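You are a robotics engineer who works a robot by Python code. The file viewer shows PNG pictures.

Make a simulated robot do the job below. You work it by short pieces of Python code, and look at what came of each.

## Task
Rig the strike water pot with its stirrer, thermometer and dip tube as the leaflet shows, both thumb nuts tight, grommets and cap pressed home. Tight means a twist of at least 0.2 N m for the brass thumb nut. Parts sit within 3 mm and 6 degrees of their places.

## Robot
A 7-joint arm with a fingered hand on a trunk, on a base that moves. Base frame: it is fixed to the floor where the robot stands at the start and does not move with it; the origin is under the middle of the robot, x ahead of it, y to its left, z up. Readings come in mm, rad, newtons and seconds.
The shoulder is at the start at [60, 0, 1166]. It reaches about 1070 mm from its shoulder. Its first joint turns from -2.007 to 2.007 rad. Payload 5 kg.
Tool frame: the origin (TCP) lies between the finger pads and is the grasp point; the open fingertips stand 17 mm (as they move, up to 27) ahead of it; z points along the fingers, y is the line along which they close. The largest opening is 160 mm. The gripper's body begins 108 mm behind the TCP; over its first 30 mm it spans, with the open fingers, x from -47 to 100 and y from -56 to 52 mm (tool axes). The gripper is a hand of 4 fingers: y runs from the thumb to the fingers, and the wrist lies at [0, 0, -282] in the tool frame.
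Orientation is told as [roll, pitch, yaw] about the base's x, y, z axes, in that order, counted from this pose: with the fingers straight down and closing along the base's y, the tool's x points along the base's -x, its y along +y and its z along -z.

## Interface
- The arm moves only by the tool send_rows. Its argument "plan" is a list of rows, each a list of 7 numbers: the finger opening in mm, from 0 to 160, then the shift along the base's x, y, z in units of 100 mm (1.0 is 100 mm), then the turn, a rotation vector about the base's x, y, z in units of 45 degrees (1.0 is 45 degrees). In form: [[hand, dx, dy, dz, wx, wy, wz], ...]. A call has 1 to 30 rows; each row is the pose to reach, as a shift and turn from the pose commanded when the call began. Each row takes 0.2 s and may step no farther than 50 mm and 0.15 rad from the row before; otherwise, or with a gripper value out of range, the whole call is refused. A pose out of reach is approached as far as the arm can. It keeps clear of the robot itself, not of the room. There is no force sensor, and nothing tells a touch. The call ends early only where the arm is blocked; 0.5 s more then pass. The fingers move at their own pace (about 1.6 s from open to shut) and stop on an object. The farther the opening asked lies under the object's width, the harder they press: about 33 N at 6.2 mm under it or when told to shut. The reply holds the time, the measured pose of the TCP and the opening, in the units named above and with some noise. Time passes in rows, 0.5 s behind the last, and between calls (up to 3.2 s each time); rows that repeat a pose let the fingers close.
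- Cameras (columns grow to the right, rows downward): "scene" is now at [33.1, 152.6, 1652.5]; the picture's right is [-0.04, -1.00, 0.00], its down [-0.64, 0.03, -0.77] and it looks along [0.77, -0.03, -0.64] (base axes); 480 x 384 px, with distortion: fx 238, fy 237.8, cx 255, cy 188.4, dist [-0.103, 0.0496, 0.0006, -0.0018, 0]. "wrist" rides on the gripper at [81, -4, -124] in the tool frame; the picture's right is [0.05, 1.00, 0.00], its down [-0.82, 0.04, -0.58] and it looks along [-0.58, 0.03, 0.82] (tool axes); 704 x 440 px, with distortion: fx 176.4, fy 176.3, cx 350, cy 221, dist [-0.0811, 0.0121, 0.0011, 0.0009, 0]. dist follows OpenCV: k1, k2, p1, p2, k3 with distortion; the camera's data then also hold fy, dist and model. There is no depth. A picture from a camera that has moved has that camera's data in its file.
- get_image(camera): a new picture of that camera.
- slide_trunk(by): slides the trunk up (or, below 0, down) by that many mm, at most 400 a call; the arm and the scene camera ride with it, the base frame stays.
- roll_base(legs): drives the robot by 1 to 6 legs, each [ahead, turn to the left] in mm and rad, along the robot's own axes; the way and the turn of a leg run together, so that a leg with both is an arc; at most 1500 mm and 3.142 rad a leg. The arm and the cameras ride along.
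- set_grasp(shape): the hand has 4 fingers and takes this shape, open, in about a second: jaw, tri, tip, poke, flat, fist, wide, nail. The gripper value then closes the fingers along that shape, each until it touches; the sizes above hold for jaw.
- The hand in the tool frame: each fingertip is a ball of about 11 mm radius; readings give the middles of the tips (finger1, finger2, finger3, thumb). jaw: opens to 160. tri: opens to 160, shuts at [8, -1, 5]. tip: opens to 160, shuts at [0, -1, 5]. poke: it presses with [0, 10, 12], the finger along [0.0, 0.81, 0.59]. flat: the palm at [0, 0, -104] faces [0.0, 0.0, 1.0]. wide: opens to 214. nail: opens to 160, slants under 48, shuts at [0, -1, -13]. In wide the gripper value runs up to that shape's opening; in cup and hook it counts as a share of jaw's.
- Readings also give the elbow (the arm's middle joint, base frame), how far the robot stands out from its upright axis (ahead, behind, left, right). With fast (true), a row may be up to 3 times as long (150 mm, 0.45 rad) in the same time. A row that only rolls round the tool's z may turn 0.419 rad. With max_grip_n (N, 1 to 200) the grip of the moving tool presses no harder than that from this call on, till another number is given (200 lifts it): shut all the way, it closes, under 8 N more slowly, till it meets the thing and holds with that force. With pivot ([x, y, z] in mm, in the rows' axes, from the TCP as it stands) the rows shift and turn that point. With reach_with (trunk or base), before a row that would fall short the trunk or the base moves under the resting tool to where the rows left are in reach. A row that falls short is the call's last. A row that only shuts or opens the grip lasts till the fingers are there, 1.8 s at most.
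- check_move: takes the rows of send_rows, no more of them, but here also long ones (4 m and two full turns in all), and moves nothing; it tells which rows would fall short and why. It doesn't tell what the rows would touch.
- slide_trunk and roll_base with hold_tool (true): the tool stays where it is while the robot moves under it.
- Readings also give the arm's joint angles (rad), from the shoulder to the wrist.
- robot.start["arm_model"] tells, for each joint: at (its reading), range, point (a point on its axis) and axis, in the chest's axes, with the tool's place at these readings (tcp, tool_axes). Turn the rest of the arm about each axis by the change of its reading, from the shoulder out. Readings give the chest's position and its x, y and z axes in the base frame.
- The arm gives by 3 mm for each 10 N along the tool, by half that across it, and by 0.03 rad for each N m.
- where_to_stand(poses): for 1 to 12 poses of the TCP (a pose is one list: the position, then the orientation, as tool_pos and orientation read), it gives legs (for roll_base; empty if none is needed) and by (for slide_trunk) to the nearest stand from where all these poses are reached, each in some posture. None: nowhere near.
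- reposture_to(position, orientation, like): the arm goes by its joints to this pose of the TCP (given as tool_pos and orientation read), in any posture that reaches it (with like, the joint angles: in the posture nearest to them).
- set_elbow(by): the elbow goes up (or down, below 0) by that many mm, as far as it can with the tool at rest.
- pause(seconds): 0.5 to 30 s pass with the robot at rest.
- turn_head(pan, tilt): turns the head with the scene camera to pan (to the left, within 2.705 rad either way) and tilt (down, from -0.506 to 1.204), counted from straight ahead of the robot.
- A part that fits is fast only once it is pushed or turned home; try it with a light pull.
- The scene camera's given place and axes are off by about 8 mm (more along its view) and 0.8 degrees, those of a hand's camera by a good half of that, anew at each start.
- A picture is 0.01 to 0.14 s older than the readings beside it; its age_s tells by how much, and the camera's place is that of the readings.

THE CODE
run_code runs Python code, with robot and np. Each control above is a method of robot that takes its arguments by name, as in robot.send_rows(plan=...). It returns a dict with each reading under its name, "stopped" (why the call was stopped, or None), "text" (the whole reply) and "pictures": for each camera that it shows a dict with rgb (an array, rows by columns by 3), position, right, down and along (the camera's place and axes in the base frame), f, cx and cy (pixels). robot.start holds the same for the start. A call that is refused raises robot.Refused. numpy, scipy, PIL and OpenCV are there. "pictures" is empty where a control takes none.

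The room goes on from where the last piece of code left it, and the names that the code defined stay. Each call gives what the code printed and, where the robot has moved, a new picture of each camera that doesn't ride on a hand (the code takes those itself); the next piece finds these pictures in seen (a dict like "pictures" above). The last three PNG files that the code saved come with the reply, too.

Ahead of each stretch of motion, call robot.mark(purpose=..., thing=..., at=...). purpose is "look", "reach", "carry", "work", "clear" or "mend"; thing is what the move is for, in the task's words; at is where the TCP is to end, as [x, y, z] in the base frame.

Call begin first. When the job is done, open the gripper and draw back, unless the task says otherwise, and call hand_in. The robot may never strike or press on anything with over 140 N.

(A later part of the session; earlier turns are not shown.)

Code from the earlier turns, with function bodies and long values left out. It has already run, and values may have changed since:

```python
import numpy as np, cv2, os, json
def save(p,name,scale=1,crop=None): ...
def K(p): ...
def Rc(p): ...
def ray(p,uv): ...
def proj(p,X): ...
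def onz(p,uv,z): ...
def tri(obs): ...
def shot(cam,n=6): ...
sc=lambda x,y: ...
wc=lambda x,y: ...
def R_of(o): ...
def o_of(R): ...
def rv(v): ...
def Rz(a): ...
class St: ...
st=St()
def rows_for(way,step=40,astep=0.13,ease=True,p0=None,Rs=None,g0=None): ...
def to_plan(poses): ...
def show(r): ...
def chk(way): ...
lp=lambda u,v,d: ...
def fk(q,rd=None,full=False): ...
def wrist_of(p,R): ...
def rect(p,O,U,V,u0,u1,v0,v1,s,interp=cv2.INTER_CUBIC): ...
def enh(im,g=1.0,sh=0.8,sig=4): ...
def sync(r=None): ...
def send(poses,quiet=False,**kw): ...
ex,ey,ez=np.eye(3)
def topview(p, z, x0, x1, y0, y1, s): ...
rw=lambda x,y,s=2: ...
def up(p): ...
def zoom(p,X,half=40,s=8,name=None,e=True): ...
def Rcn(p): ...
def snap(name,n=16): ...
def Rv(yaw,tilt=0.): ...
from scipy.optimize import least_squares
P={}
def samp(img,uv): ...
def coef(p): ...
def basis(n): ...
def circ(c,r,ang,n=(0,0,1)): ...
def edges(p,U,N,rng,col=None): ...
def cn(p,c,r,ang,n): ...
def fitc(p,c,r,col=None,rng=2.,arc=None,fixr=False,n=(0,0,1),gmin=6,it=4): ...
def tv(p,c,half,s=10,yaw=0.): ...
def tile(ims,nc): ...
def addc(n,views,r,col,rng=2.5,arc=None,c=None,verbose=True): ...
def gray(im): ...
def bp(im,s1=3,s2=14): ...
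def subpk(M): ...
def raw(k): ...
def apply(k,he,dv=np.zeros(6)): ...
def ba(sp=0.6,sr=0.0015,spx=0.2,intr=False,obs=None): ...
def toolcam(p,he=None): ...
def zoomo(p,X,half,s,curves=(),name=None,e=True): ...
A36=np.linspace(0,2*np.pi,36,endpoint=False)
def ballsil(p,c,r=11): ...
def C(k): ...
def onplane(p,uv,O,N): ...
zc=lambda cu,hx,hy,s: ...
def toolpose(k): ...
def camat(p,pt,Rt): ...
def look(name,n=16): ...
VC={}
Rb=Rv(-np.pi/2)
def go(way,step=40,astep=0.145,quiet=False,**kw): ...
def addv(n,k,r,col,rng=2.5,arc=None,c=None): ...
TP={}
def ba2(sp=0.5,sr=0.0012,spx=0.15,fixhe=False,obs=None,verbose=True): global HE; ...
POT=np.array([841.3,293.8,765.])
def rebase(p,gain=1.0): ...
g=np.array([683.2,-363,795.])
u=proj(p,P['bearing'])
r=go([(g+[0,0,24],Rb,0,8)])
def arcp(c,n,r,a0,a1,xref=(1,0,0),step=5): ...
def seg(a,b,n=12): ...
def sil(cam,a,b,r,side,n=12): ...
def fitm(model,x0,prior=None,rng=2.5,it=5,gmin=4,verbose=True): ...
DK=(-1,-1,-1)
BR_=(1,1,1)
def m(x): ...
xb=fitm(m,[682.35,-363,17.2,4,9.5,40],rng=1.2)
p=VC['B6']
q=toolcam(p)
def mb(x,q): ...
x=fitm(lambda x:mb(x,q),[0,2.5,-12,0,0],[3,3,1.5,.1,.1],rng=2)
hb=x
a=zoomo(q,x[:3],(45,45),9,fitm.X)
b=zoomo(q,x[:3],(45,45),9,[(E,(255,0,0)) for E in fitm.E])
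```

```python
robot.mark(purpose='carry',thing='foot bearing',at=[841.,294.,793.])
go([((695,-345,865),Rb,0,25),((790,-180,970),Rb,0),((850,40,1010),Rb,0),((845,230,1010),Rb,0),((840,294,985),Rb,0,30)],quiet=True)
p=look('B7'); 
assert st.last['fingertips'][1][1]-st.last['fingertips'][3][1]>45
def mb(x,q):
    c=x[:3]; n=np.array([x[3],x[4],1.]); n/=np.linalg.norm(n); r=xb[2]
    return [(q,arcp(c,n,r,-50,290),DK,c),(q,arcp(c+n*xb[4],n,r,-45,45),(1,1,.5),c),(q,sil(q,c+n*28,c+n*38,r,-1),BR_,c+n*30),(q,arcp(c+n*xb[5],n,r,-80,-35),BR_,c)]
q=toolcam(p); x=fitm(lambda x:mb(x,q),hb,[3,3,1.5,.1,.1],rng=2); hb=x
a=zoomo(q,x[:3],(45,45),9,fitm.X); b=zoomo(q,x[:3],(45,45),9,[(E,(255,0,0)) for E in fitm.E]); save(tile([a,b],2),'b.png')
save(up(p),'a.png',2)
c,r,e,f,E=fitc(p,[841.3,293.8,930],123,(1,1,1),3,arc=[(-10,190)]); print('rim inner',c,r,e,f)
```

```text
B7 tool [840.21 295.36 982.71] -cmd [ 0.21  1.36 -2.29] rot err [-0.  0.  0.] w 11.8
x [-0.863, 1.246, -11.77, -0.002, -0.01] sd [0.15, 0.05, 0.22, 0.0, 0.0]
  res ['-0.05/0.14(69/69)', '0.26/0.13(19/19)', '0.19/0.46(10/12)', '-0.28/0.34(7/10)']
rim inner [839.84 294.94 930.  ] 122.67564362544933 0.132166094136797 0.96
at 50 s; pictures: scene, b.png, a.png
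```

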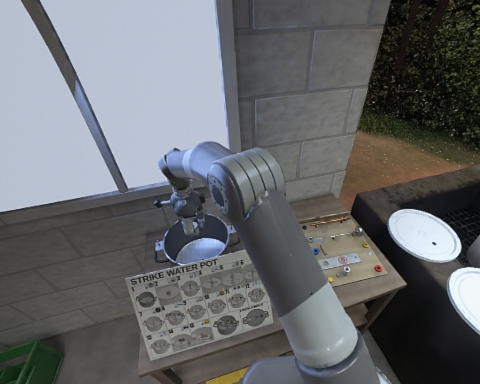

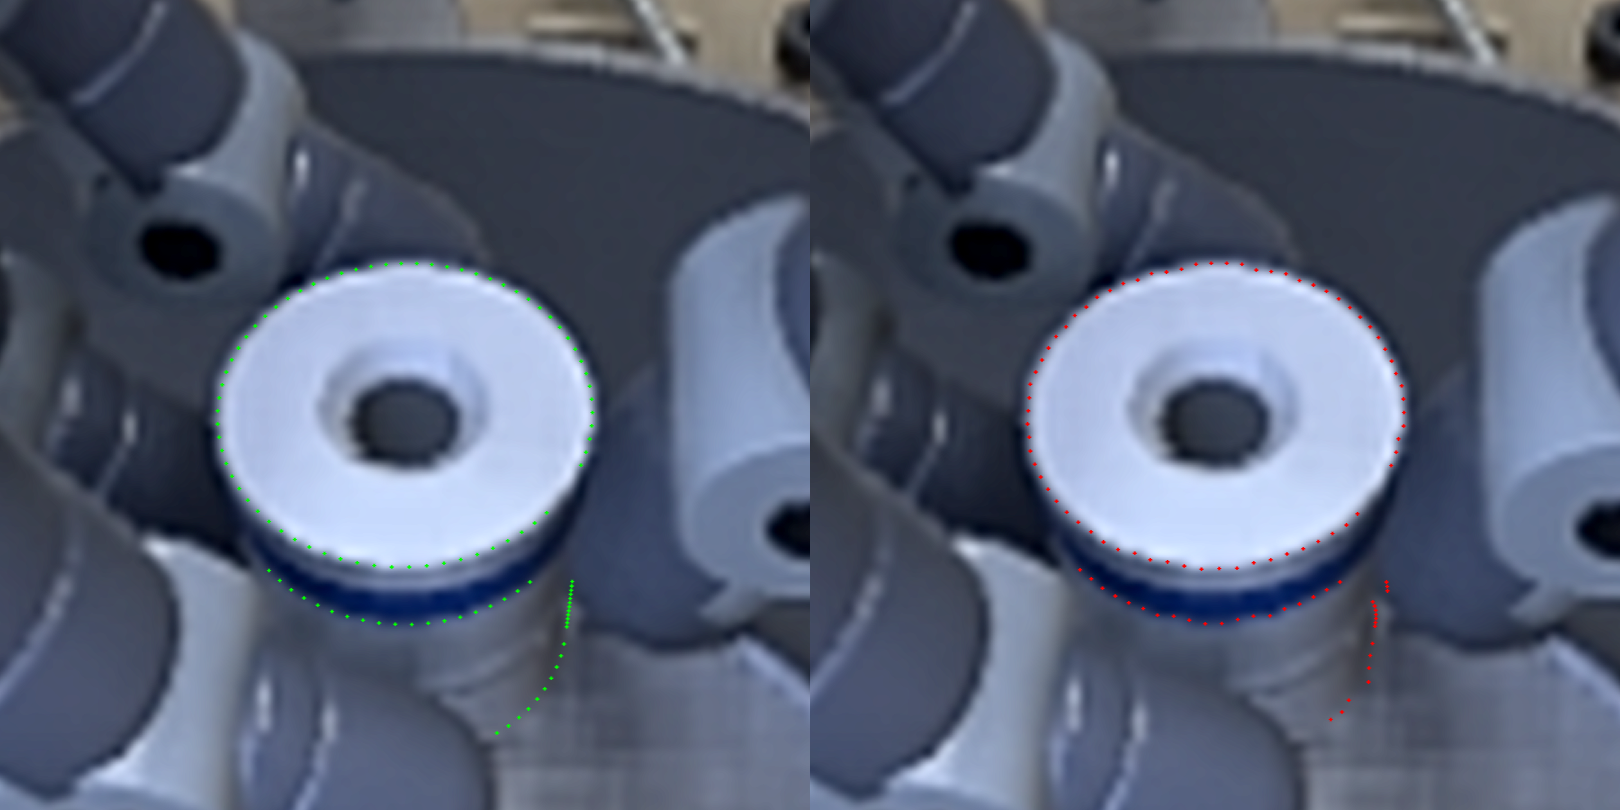

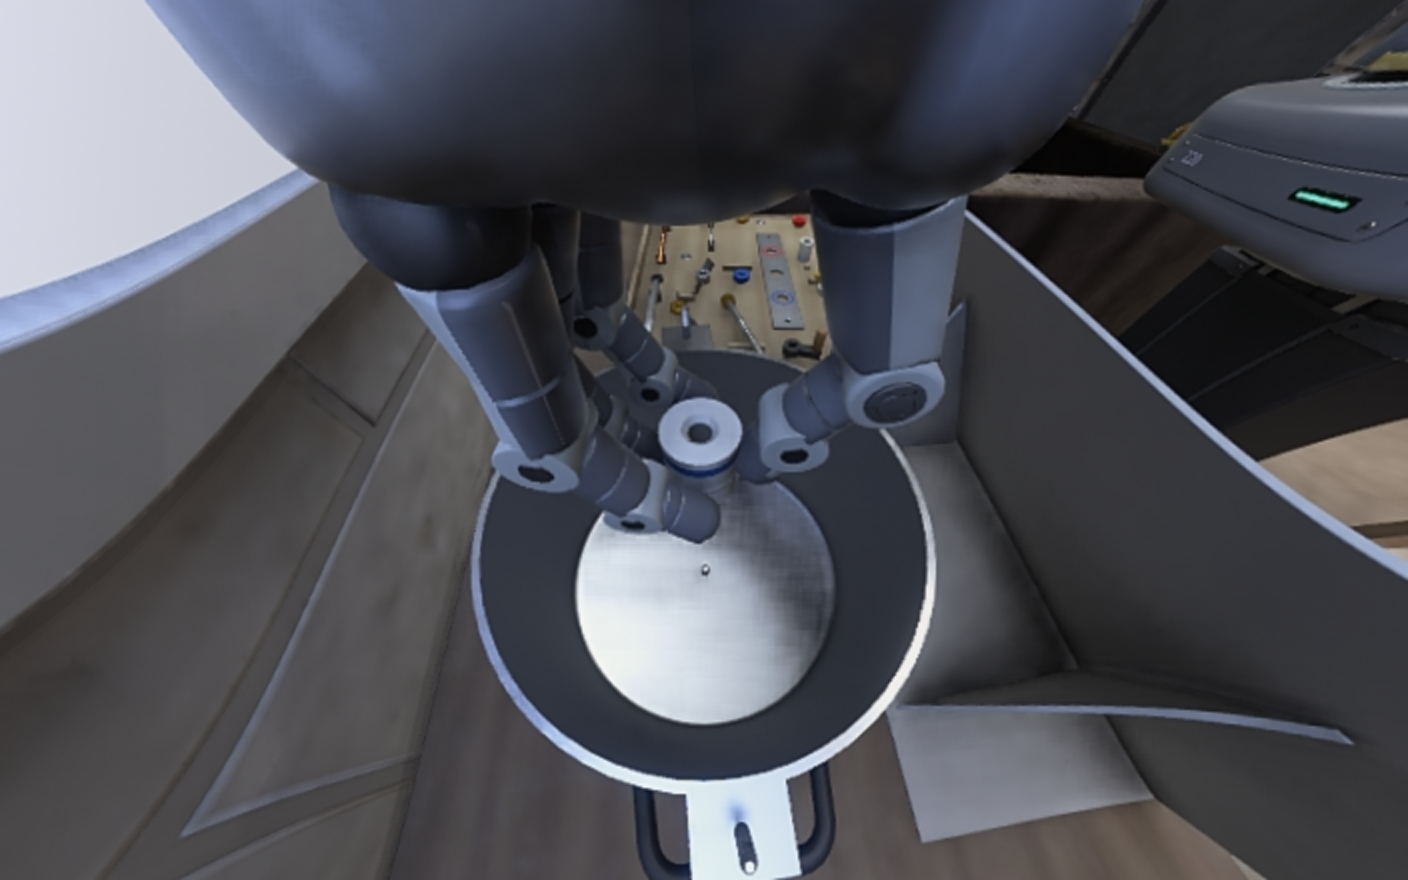

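```python
go([((840,293.5,900),Rb,0,30),((840,293.5,822),Rb,0,20)])
p=look('B8'); save(up(p),'a.png',2)
for z in (762,765,768,771):
    print(z,[ (k,)+tuple(np.round(v,2) for v in fitc(VC[k],[841.3,293.8,z],122.3,DK,3,arc=arcs)[:3]) for k,arcs in (('B8',[(0,180)]),('B7',[(-20,210)]),('B3',[(-20,210)]))])
```

```text
t 51.6 pos [840.2, 294.7, 821.9] ori [-0.004, 0.003, -1.57] w 11.8 err [ 0.2  1.2 -0.1] stopped None q [-0.517, 0.998, 0.112, 1.33, -0.377, 0.958, 0.307]
B8 tool [839.93 294.12 821.36] -cmd [-0.07  0.62 -0.64] rot err [0. 0. 0.] w 11.8
762 [('B8', array([841.71, 291.44, 762.  ]), np.float64(124.84), np.float64(0.47)), ('B7', array([839.54, 291.71, 762.  ]), np.float64(123.65), np.float64(0.2)), ('B3', array([841.5 , 291.44, 762.  ]), np.float64(123.72), np.float64(0.18))]
765 [('B8', array([841.58, 292.82, 765.  ]), np.float64(122.86), np.float64(0.47)), ('B7', array([839.49, 292.47, 765.  ]), np.float64(122.59), np.float64(0.2)), ('B3', array([841.47, 292.23, 765.  ]), np.float64(122.63), np.float64(0.18))]
768 [('B8', array([841.45, 294.18, 768.  ]), np.float64(120.89), np.float64(0.47)), ('B7', array([839.45, 293.23, 768.  ]), np.float64(121.52), np.float64(0.2)), ('B3', array([841.45, 293.02, 768.  ]), np.float64(121.55), np.float64(0.18))]
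771 [('B8', array([841.32, 295.56, 771.  ]), np.float64(118.91), np.float64(0.47)), ('B7', array([839.4 , 293.99, 771.  ]), np.float64(120.46), np.float64(0.2)), ('B3', array([841.42, 293.81, 771.  ]), np.float64(120.46), np.float64(0.18))]
at 52 s; pictures: scene, a.png
```

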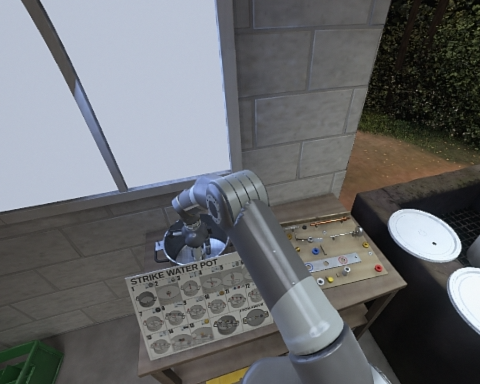

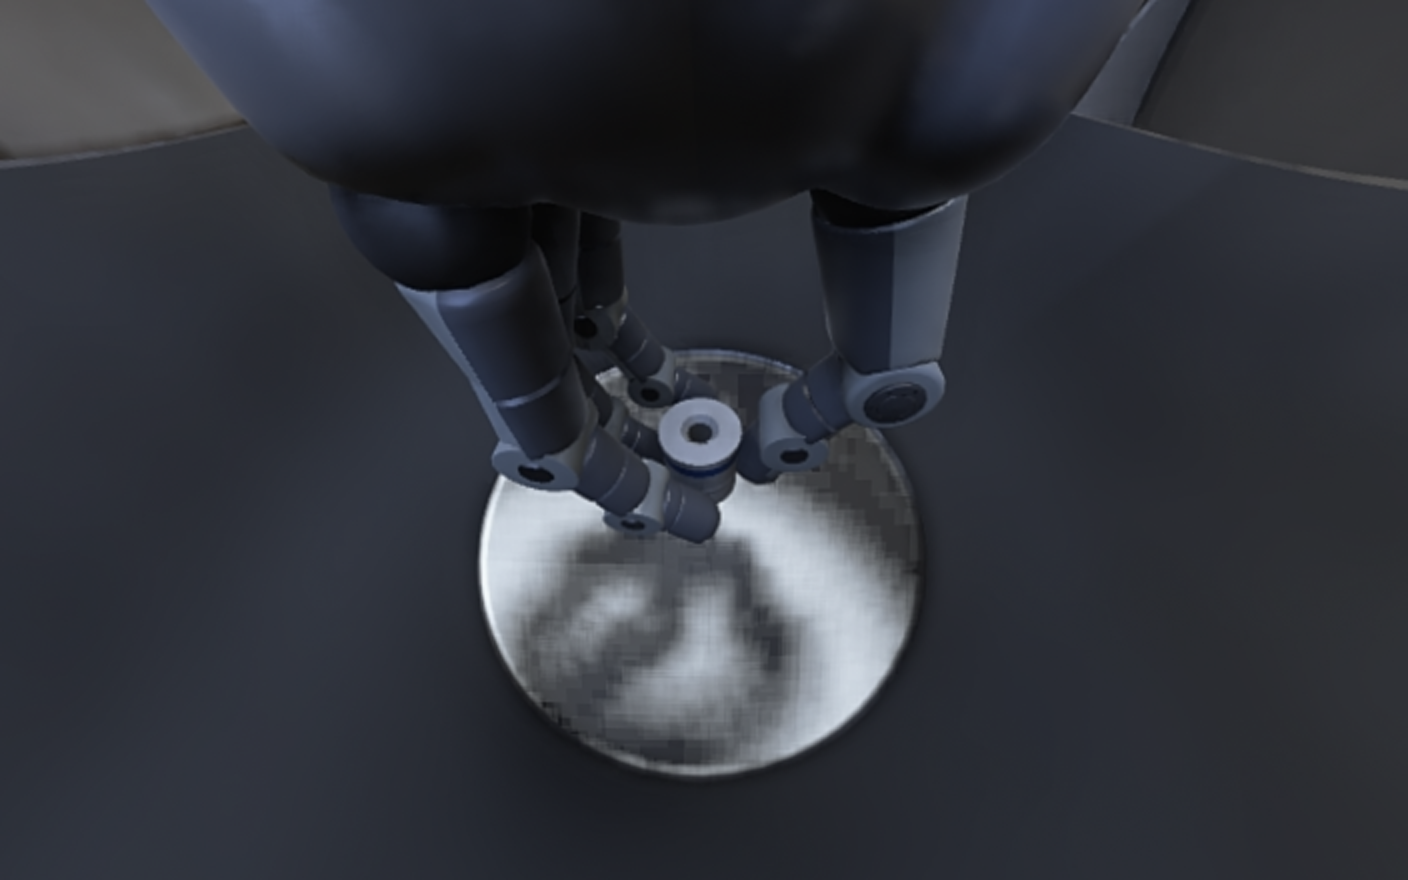

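```python
def polar(p,c,z,r0,r1,s=8,n=1440):
    a=np.linspace(0,2*np.pi,n); rr=np.arange(r1,r0,-1/s); X=np.stack([c[0]+np.outer(rr,np.cos(a)),c[1]+np.outer(rr,np.sin(a)),np.full((len(rr),n),z)],-1)
    m=proj(p,X.reshape(-1,3)).reshape(len(rr),n,2).astype(np.float32); im=cv2.remap(p['rgb'],m[...,0],m[...,1],cv2.INTER_CUBIC).copy()
    for r in range(int(r0),int(r1),5): im[int((r1-r)*s)-1,::12]=(255,0,0)
    return im
save(np.vstack([polar(VC[k],POT,765.5,110,135) for k in('B8','B7','B3','W5')]),'a.png')
save(np.vstack([polar(VC[k],POT,930,110,135) for k in('B7','B3','W5','T1')]),'b.png')
```

```text
at 52 s; pictures: a.png, b.png
```

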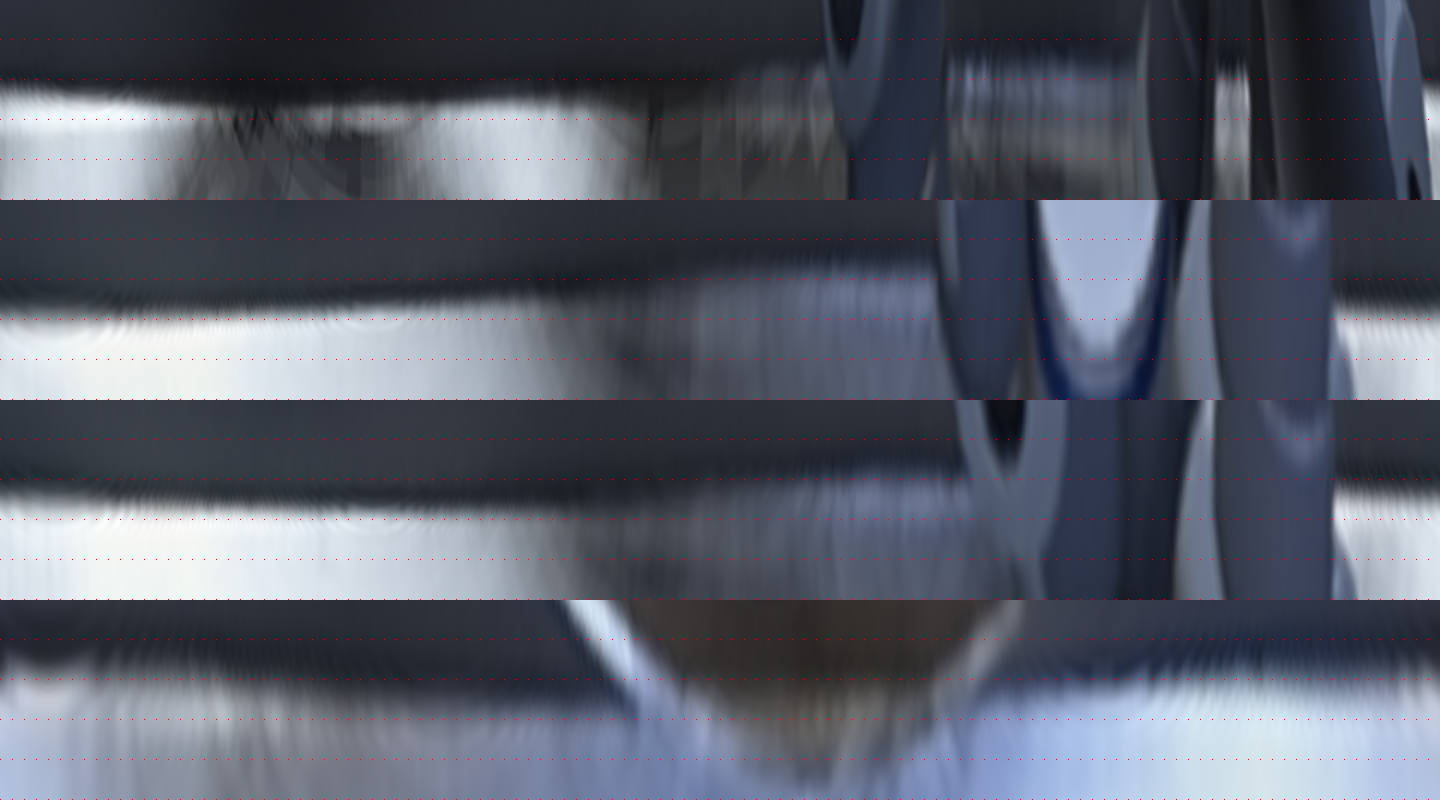

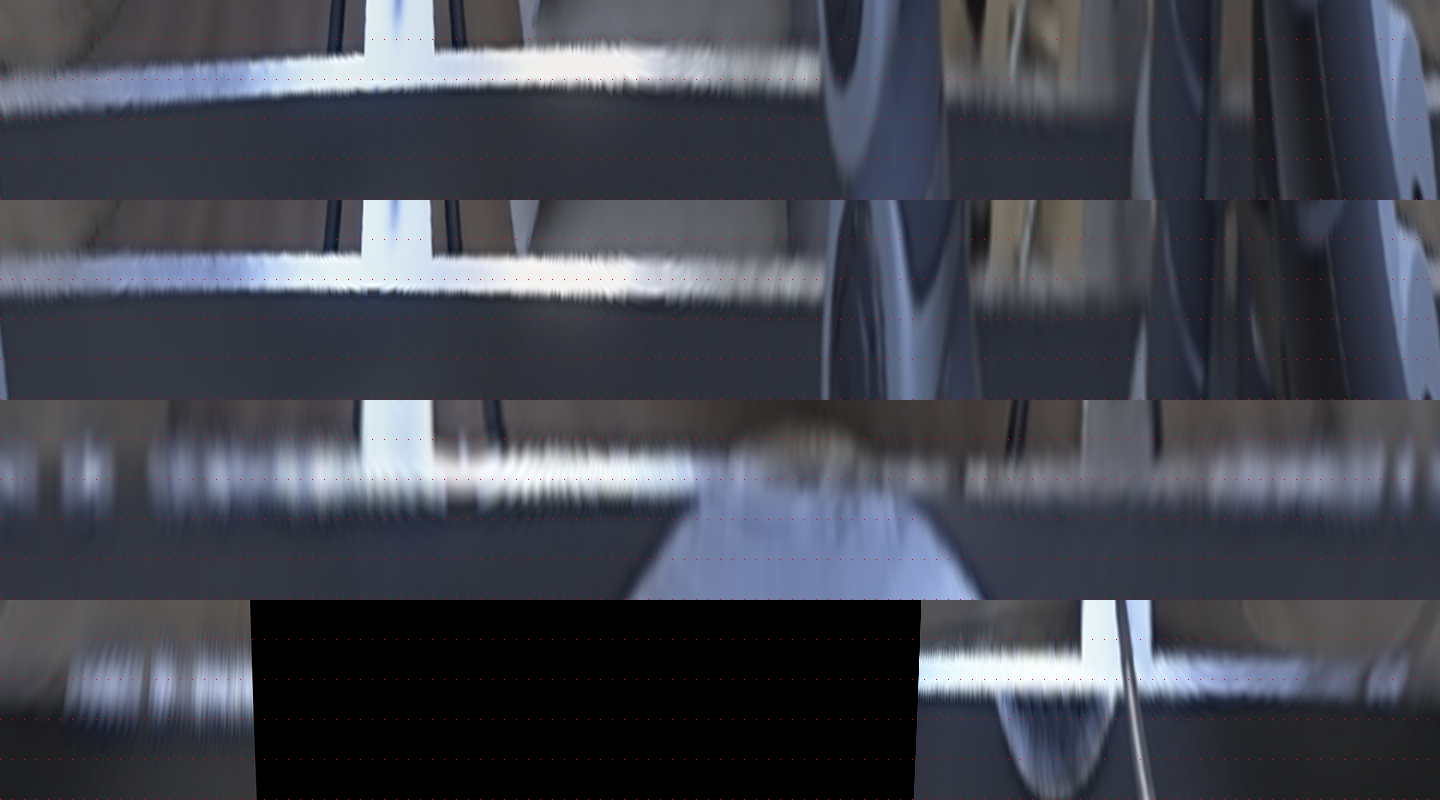

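```python
def rel(d,g=None,step=6,R=None,**kw): return go([(st.p+np.array(d,float),st.R if R is None else R,g,step)],**kw)
rel([0.5,1.2,-10],quiet=True)
rel([0,0,-16],step=4)
p=look('B9'); q=toolcam(p); x=fitm(lambda x:mb(x,q)[:2],hb,[3,3,3,.1,.1],rng=3); print('top in world',p['tp']+p['tR']@x[:3])
zoomo(q,x[:3],(60,45),9,fitm.X,'b.png');
```

```text
t 53.7 pos [840.4, 296.2, 795.5] ori [-0.004, 0.003, -1.57] w 11.0 err [-0.1  1.5 -0.5] stopped None q [-0.518, 1.045, 0.108, 1.311, -0.37, 0.925, 0.319]
B9 tool [840.87 295.13 795.62] -cmd [ 0.37  0.43 -0.38] rot err [0. 0. 0.] w 11.0
x [-0.806, 1.868, -10.797, -0.019, -0.035] sd [0.17, 0.05, 0.26, 0.01, 0.01]
  res ['-0.06/0.15(69/69)', '0.22/0.17(19/19)']
top in world [842.78 294.3  806.4 ]
at 54 s; pictures: scene, b.png
```

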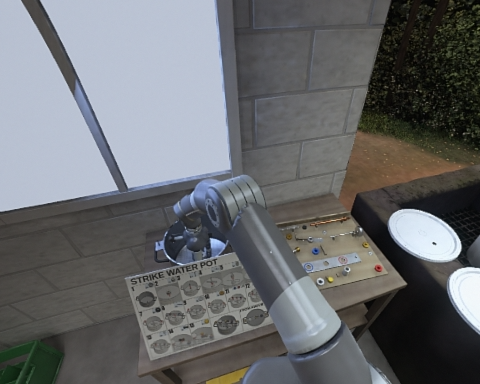

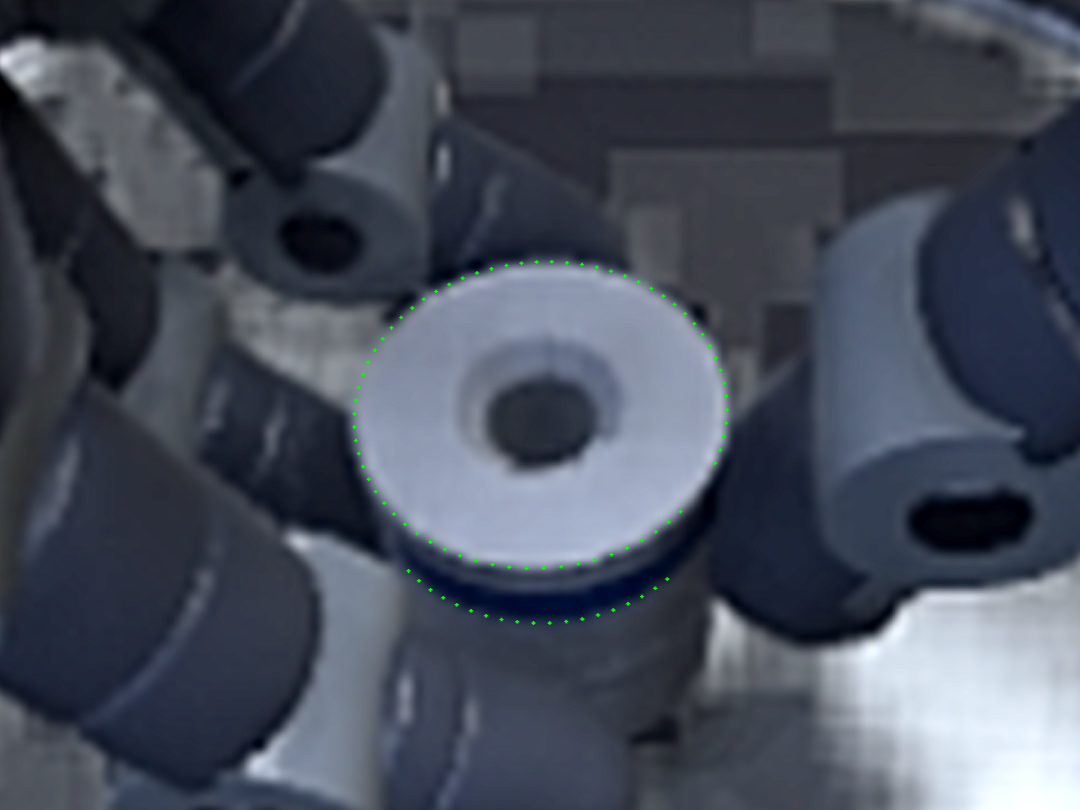

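```python
rel([-0.6,-0.3,-3.5],step=2)
p=look('B10'); q=toolcam(p); x=fitm(lambda x:mb(x,q)[:2],x,[3,3,3,.1,.1],rng=3); print('top in world',p['tp']+p['tR']@x[:3]); print(st.last['fingertips'])
a=zoomo(q,x[:3],(50,45),8,fitm.X)
robot.mark(purpose='clear',thing='foot bearing',at=[841.,294.,1000.])
rel([0,0,0],g=50,quiet=True)
rel([0,0,50],step=25)
p=look('B11'); 
def mbw(x,p):
    c=x[:3]; n=-np.array([x[3],x[4],1.]); n/=np.linalg.norm(n); r=xb[2]; xr=p['position']-c
    return [(p,arcp(c,n,r,-180,180,xr),DK,c),(p,arcp(c+n*xb[4],n,r,-45,45,xr),(1,1,.5),c),(p,arcp(c+n*xb[5],n,r,-60,60,xr),BR_,c)]
x=fitm(lambda x:mbw(x,p),[841.5,294,805.5,0,0],[3,3,3,.1,.1],rng=3)
b=zoomo(p,x[:3],(50,45),8,fitm.X); save(tile([a,b],2),'b.png')
```

```text
t 54.4 pos [840.7, 295.4, 793.3] ori [-0.004, 0.004, -1.57] w 11.0 err [0.8 1.  0.8] stopped None q [-0.52, 1.051, 0.108, 1.311, -0.37, 0.918, 0.323]
B10 tool [840.7  295.24 792.97] -cmd [0.8  0.84 0.47] rot err [0. 0. 0.] w 11.0
x [-1.093, 1.624, -10.821, -0.021, -0.034] sd [0.16, 0.05, 0.25, 0.01, 0.01]
  res ['-0.05/0.17(68/69)', '0.14/0.12(19/19)']
top in world [842.36 294.11 803.78]
[[29.7, 2.2, 4.2], [0.6, 24.4, 7.7], [-30.1, 4.5, 4.5], [0.0, -24.3, 5.1]]
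t 56.8 pos [840.8, 295.3, 843.3] ori [-0.002, 0.004, -1.57] w 50.6 err [0.9 0.9 0.8] stopped None q [-0.518, 0.958, 0.11, 1.344, -0.377, 0.986, 0.297]
B11 tool [839.41 294.76 843.27] -cmd [-0.49  0.36  0.77] rot err [0. 0. 0.] w 50.6
x [840.977, 294.239, 803.065, -0.002, -0.001] sd [0.06, 0.15, 0.34, 0.0, 0.0]
  res ['-0.01/0.22(61/73)', '0.02/0.07(19/19)', '-0.03/0.20(20/25)']
at 57 s; pictures: scene, b.png
```

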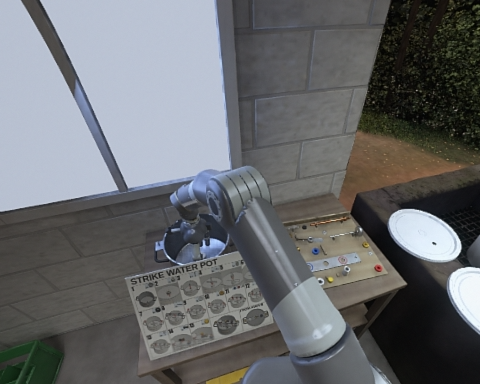

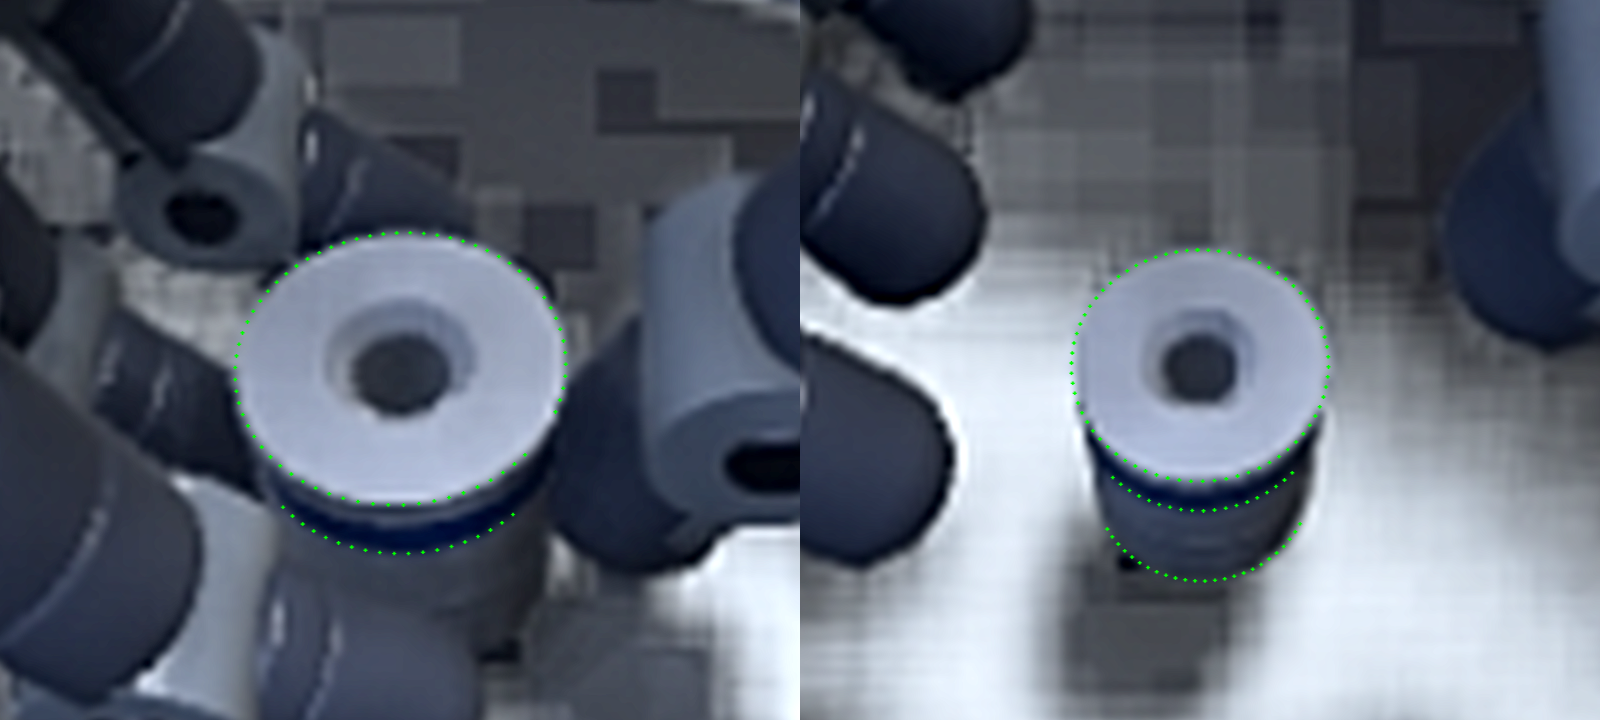

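```python
def tvg(p,x0,x1,y0,y1,z,s,grid=10):
    im=np.ascontiguousarray(enh(rect(p,np.array([0,0,z*1.]),-ey,ex,-y1,-y0,x0,x1,s,cv2.INTER_LANCZOS4),0.9,0.3,s*.8))
    if grid:
        for y in range(int(np.ceil(y0/grid))*grid,int(y1),grid):
            u=int(round((y1-y)*s)); cv2.line(im,(u,0),(u,6),(255,0,0),1)
            if y%(grid*2)==0: cv2.putText(im,str(y),(u-12,17),0,0.36,(255,255,0),1)
        for x_ in range(int(np.ceil(x0/grid))*grid,int(x1),grid):
            v=int(round((x1-x_)*s)); cv2.line(im,(0,v),(6,v),(255,0,0),1); cv2.putText(im,str(x_),(8,v+4),0,0.36,(255,255,0),1)
    return im
save(np.vstack([tvg(VC[k],925,985,-200,50,785,6) for k in('T1','T2','W5')]),'a.png')
save(np.vstack([tvg(VC[k],935,995,-460,-200,785,6) for k in('T1','T2','T3')]),'b.png')
save(np.vstack([tvg(VC[k],850,910,-470,-270,790,6) for k in('T1','T2','T3')]),'c.png')
```

```text
at 57 s; pictures: a.png, b.png, c.png
```

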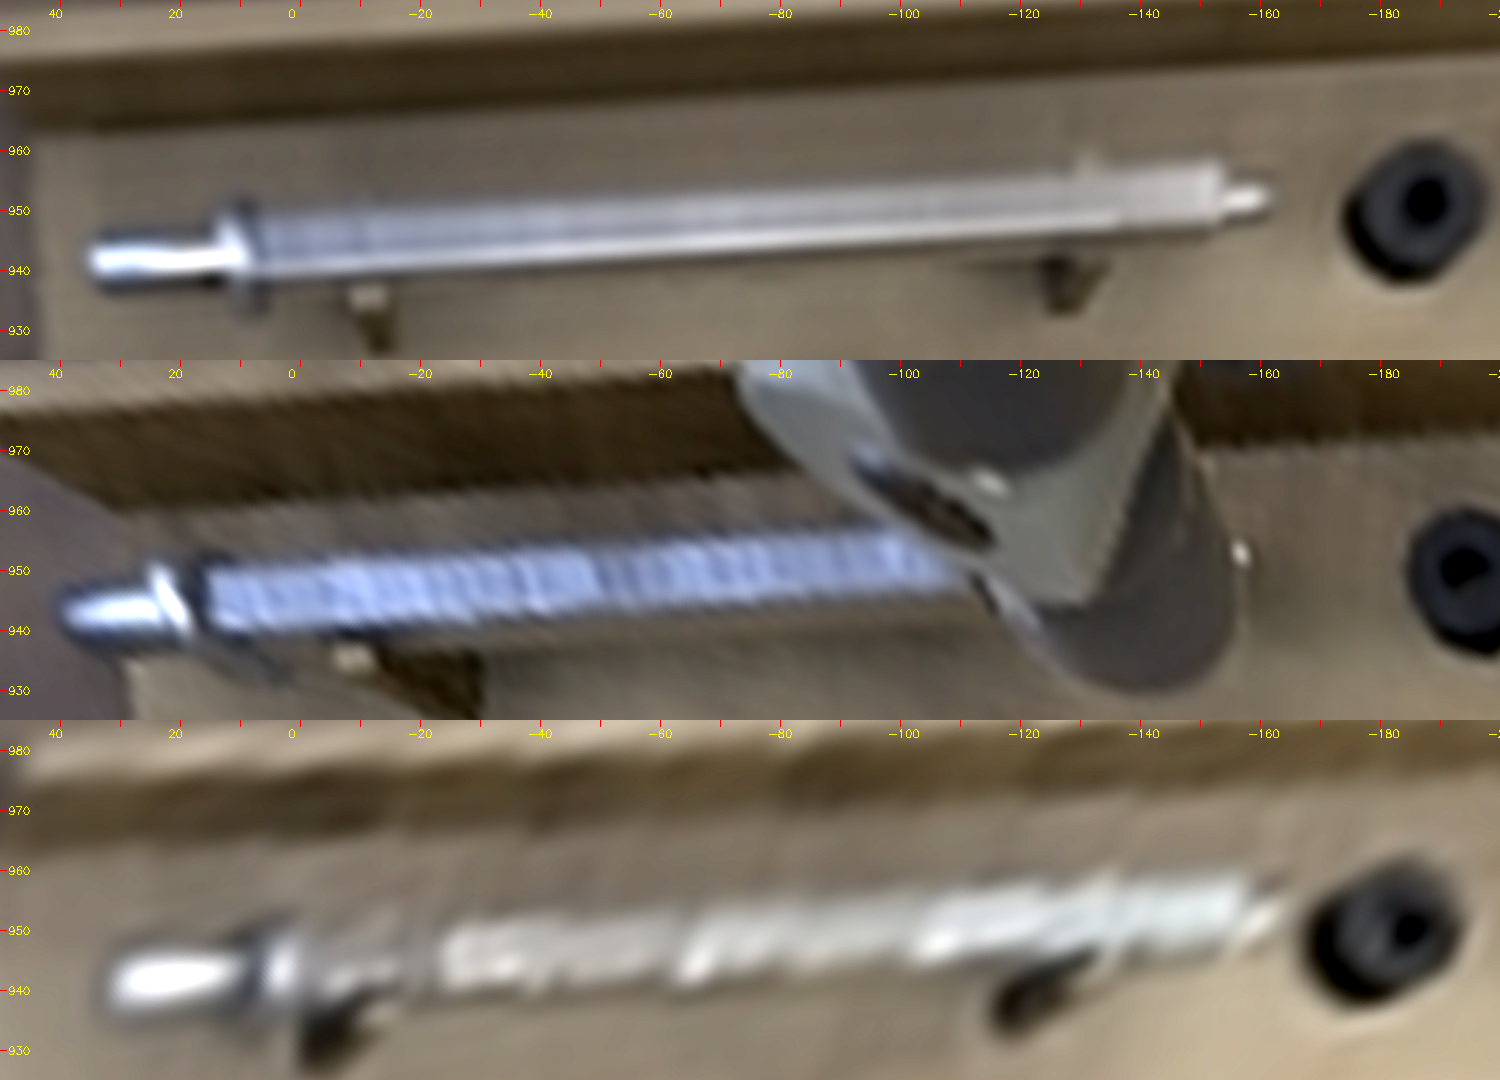

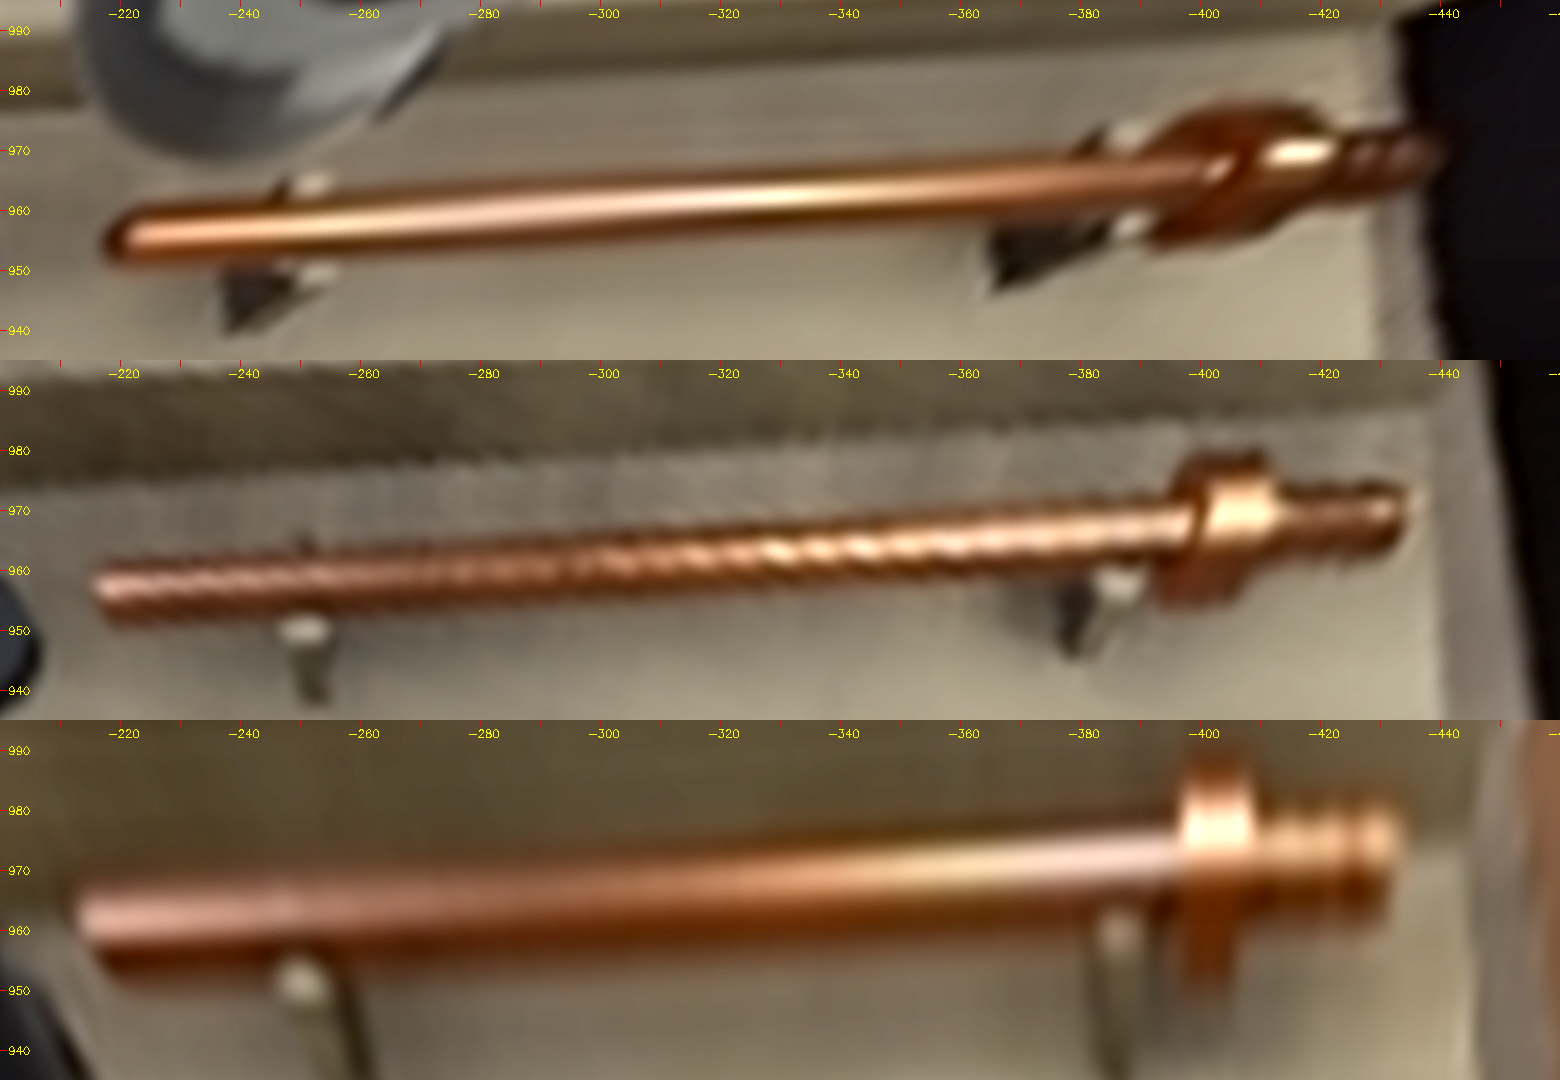

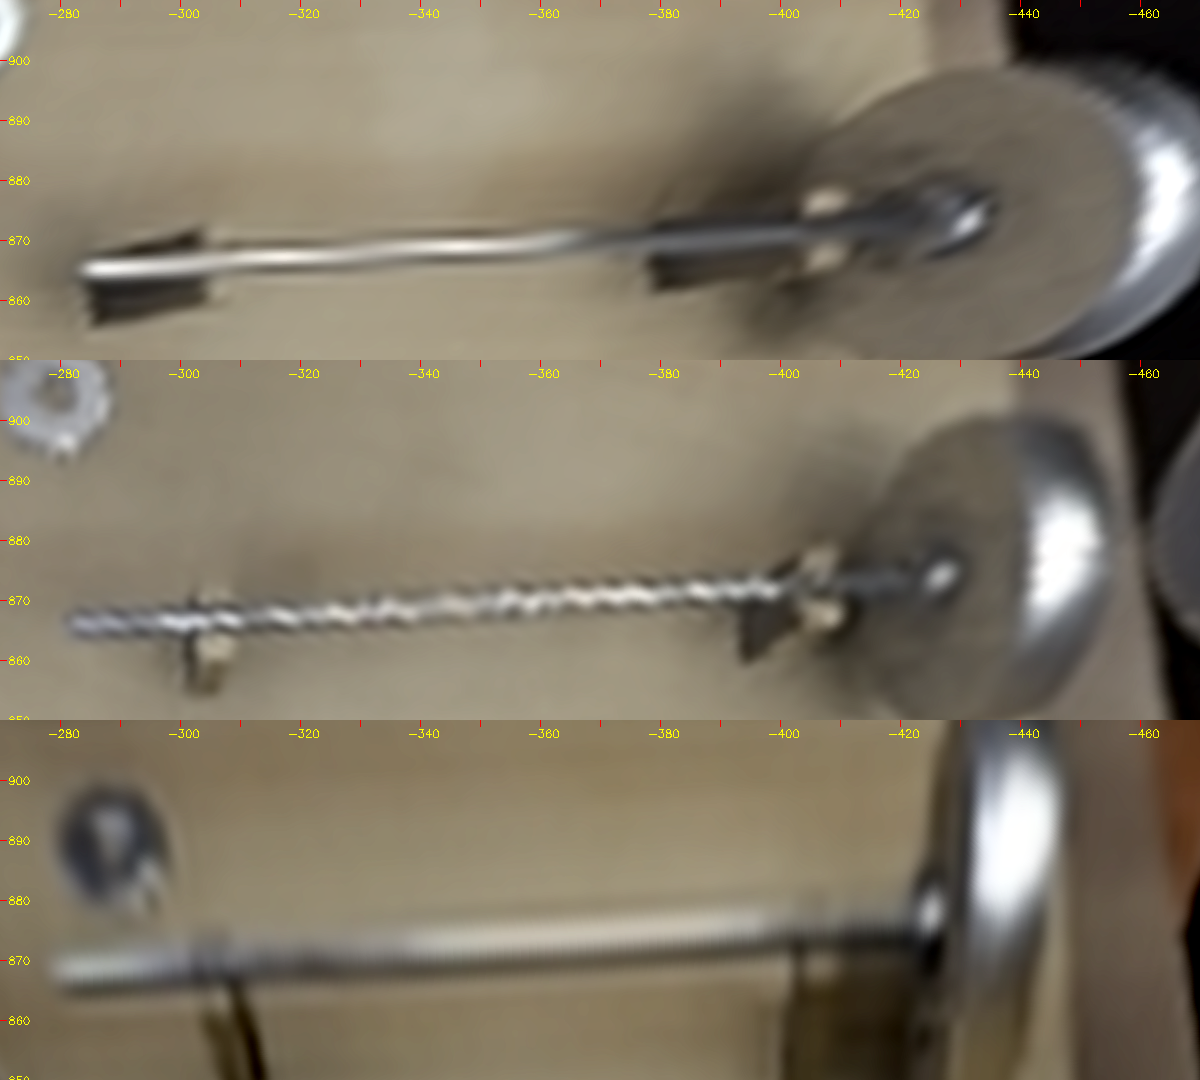

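```python
def Rrod(t,tilt,roll):
    """t: horizontal unit vector to the rod's tail; hand leans toward the head by tilt, and toward the robot by roll"""
    t=np.array(t,float); t/=np.linalg.norm(t); u=ez-t*t[2]; u/=np.linalg.norm(u)
    z=t*np.sin(tilt)-u*np.cos(tilt); x=t*np.cos(tilt)+u*np.sin(tilt); return rv(-t*roll)@np.c_[x,np.cross(z,x),z]
tS=np.array([-0.0535,0.9986,0]); RS=Rrod(tS,np.radians(45),np.radians(14)); print(RS)
gS=np.array([951.3,-146,789.]); print(wrist_of(gS,RS),np.linalg.norm(wrist_of(gS,RS)-[259,-15,1166]))
def chkrows(way,**k):
    rows=rows_for(way,step=90,astep=0.3); print(len(rows),robot.check_move(plan=to_plan(rows[:30]))['text'].split('\nfingertips')[0])
RP=Rz(np.radians(-90+9+30))@R_of([0,-np.radians(45),0]); print(RP, wrist_of([841,294,961],RP))
way=[((841,294,1000),Rb,50),((870,150,1010),Rv(-1.55,-0.15),50),((935,-80,900),Rrod(tS,0.6,0.2),50),(gS+[-8,-12,50],RS,50)]
chkrows(way+[(gS,RS,30),(np.array([935,20,1000.]),Rv(-1.45,0.6),0),(np.array([860,200,1170.]),RP,0),(np.array([841,294,1160.]),RP,0),(np.array([841,294,961.]),RP,0)])
```

```text
[[-0.21  0.97  0.13]
 [ 0.7   0.05  0.72]
 [ 0.69  0.24 -0.69]]
[ 913.8  -347.7   982.48] 757.0513307281333
[[-0.44  0.78  0.44]
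 [ 0.55  0.63 -0.55]
 [-0.71  0.   -0.71]] [ 715.51  448.97 1160.4 ]
23 every row is in reach
at 57 s; pictures: scene
```

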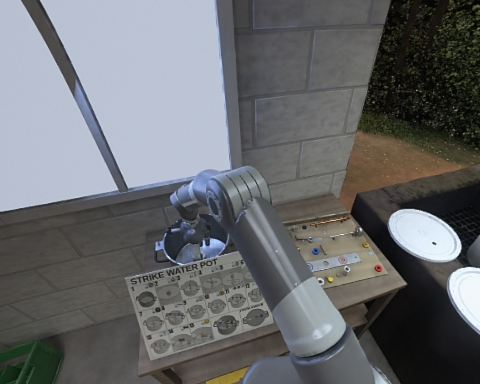

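```python
go(way[:1],step=45,quiet=True)
robot.mark(purpose='reach',thing='stirrer shaft',at=list(map(float,gS)))
go([((870,150,1010),Rv(-1.55,-0.15),100),((930,-80,920),Rrod(tS,0.6,0.2),160),(gS+[-10,-5,70],RS,160)],step=48)
def grasp(shape):
    r=robot.set_grasp(shape=shape); st.last=r; st.g=160.; print(r['clock'],r['shape'],r['width'],r['fingertips']); return r
grasp('tip')
p=look('S1'); save(up(p),'a.png',2)
```

```text
t 61.0 pos [941.4, -148.9, 857.2] ori [0.338, 0.763, -1.276] w 159.9 err [ 0.1  2.1 -1.8] stopped None q [0.548, 1.312, 0.387, 0.885, -0.026, 1.518, -1.274]
61.9 tip 159.1 [[29.9, 122.0, -12.8], [0.1, 89.5, 5.7], [-30.1, 123.3, -12.4], [-0.2, -92.8, 4.6]]
S1 tool [ 942.83 -150.    856.69] -cmd [ 1.53  1.   -2.31] rot err [0. 0. 0.] w 159.1
at 62 s; pictures: scene, a.png
```

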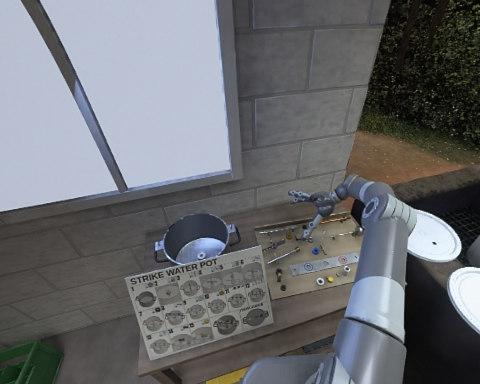

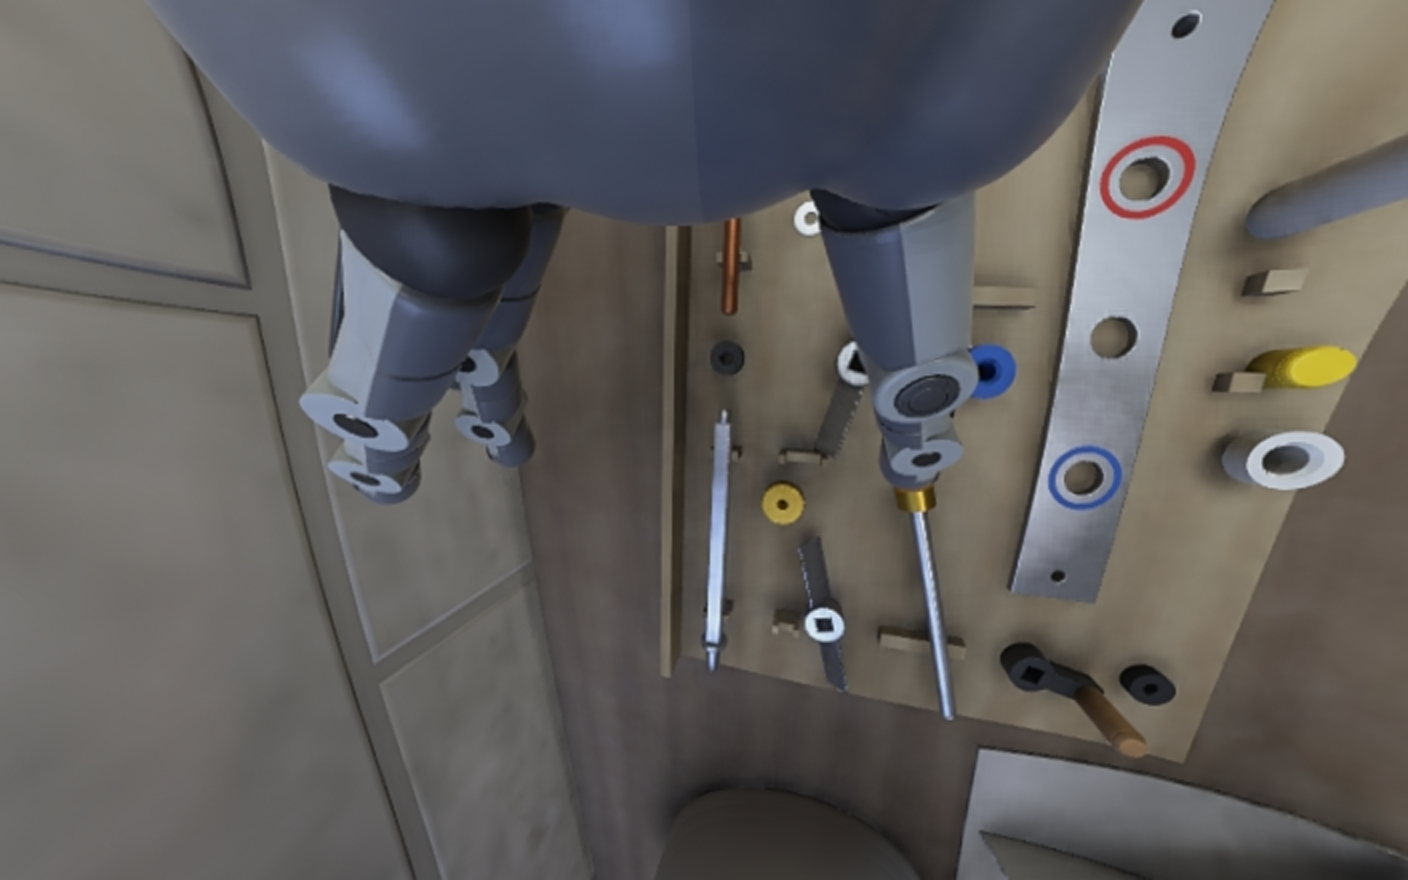

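```python
addv('red','S1',18.7,(0,1,1),4); addv('blue','S1',18.7,(1,1,0),4); addv('bush','S1',14.7,DK,4); addv('pad1','S1',12.8,DK,3)
ba2(verbose=False); print(toolcam(p)['position'],VC['S1']['tp'],TP['S1'][0])
save(np.vstack([tvg(VC[k],925,995,-210,50,790,6) for k in('S1','T1')]),'a.png')
```

```text
red S1 r18.86 e0.10 f1.0 [-0.55 -0.1   0.  ]
blue S1 r18.79 e0.14 f1.0 [-0.2   0.21  0.  ]
bush S1 r14.56 e0.11 f1.0 [-0.29 -0.05  0.  ]
pad1 S1 r12.78 e0.11 f1.0 [ 0.25 -0.08  0.  ]
cost 83 dof 321 he [-0.64  0.94 -5.8   5.81  0.77 -3.85] +- [0.37 0.42 0.41 1.11 0.7  0.7 ]
[  84.32   -6.23 -129.11] [ 942.82 -149.98  856.64] [ 942.83 -150.    856.69]
at 62 s; pictures: a.png
```

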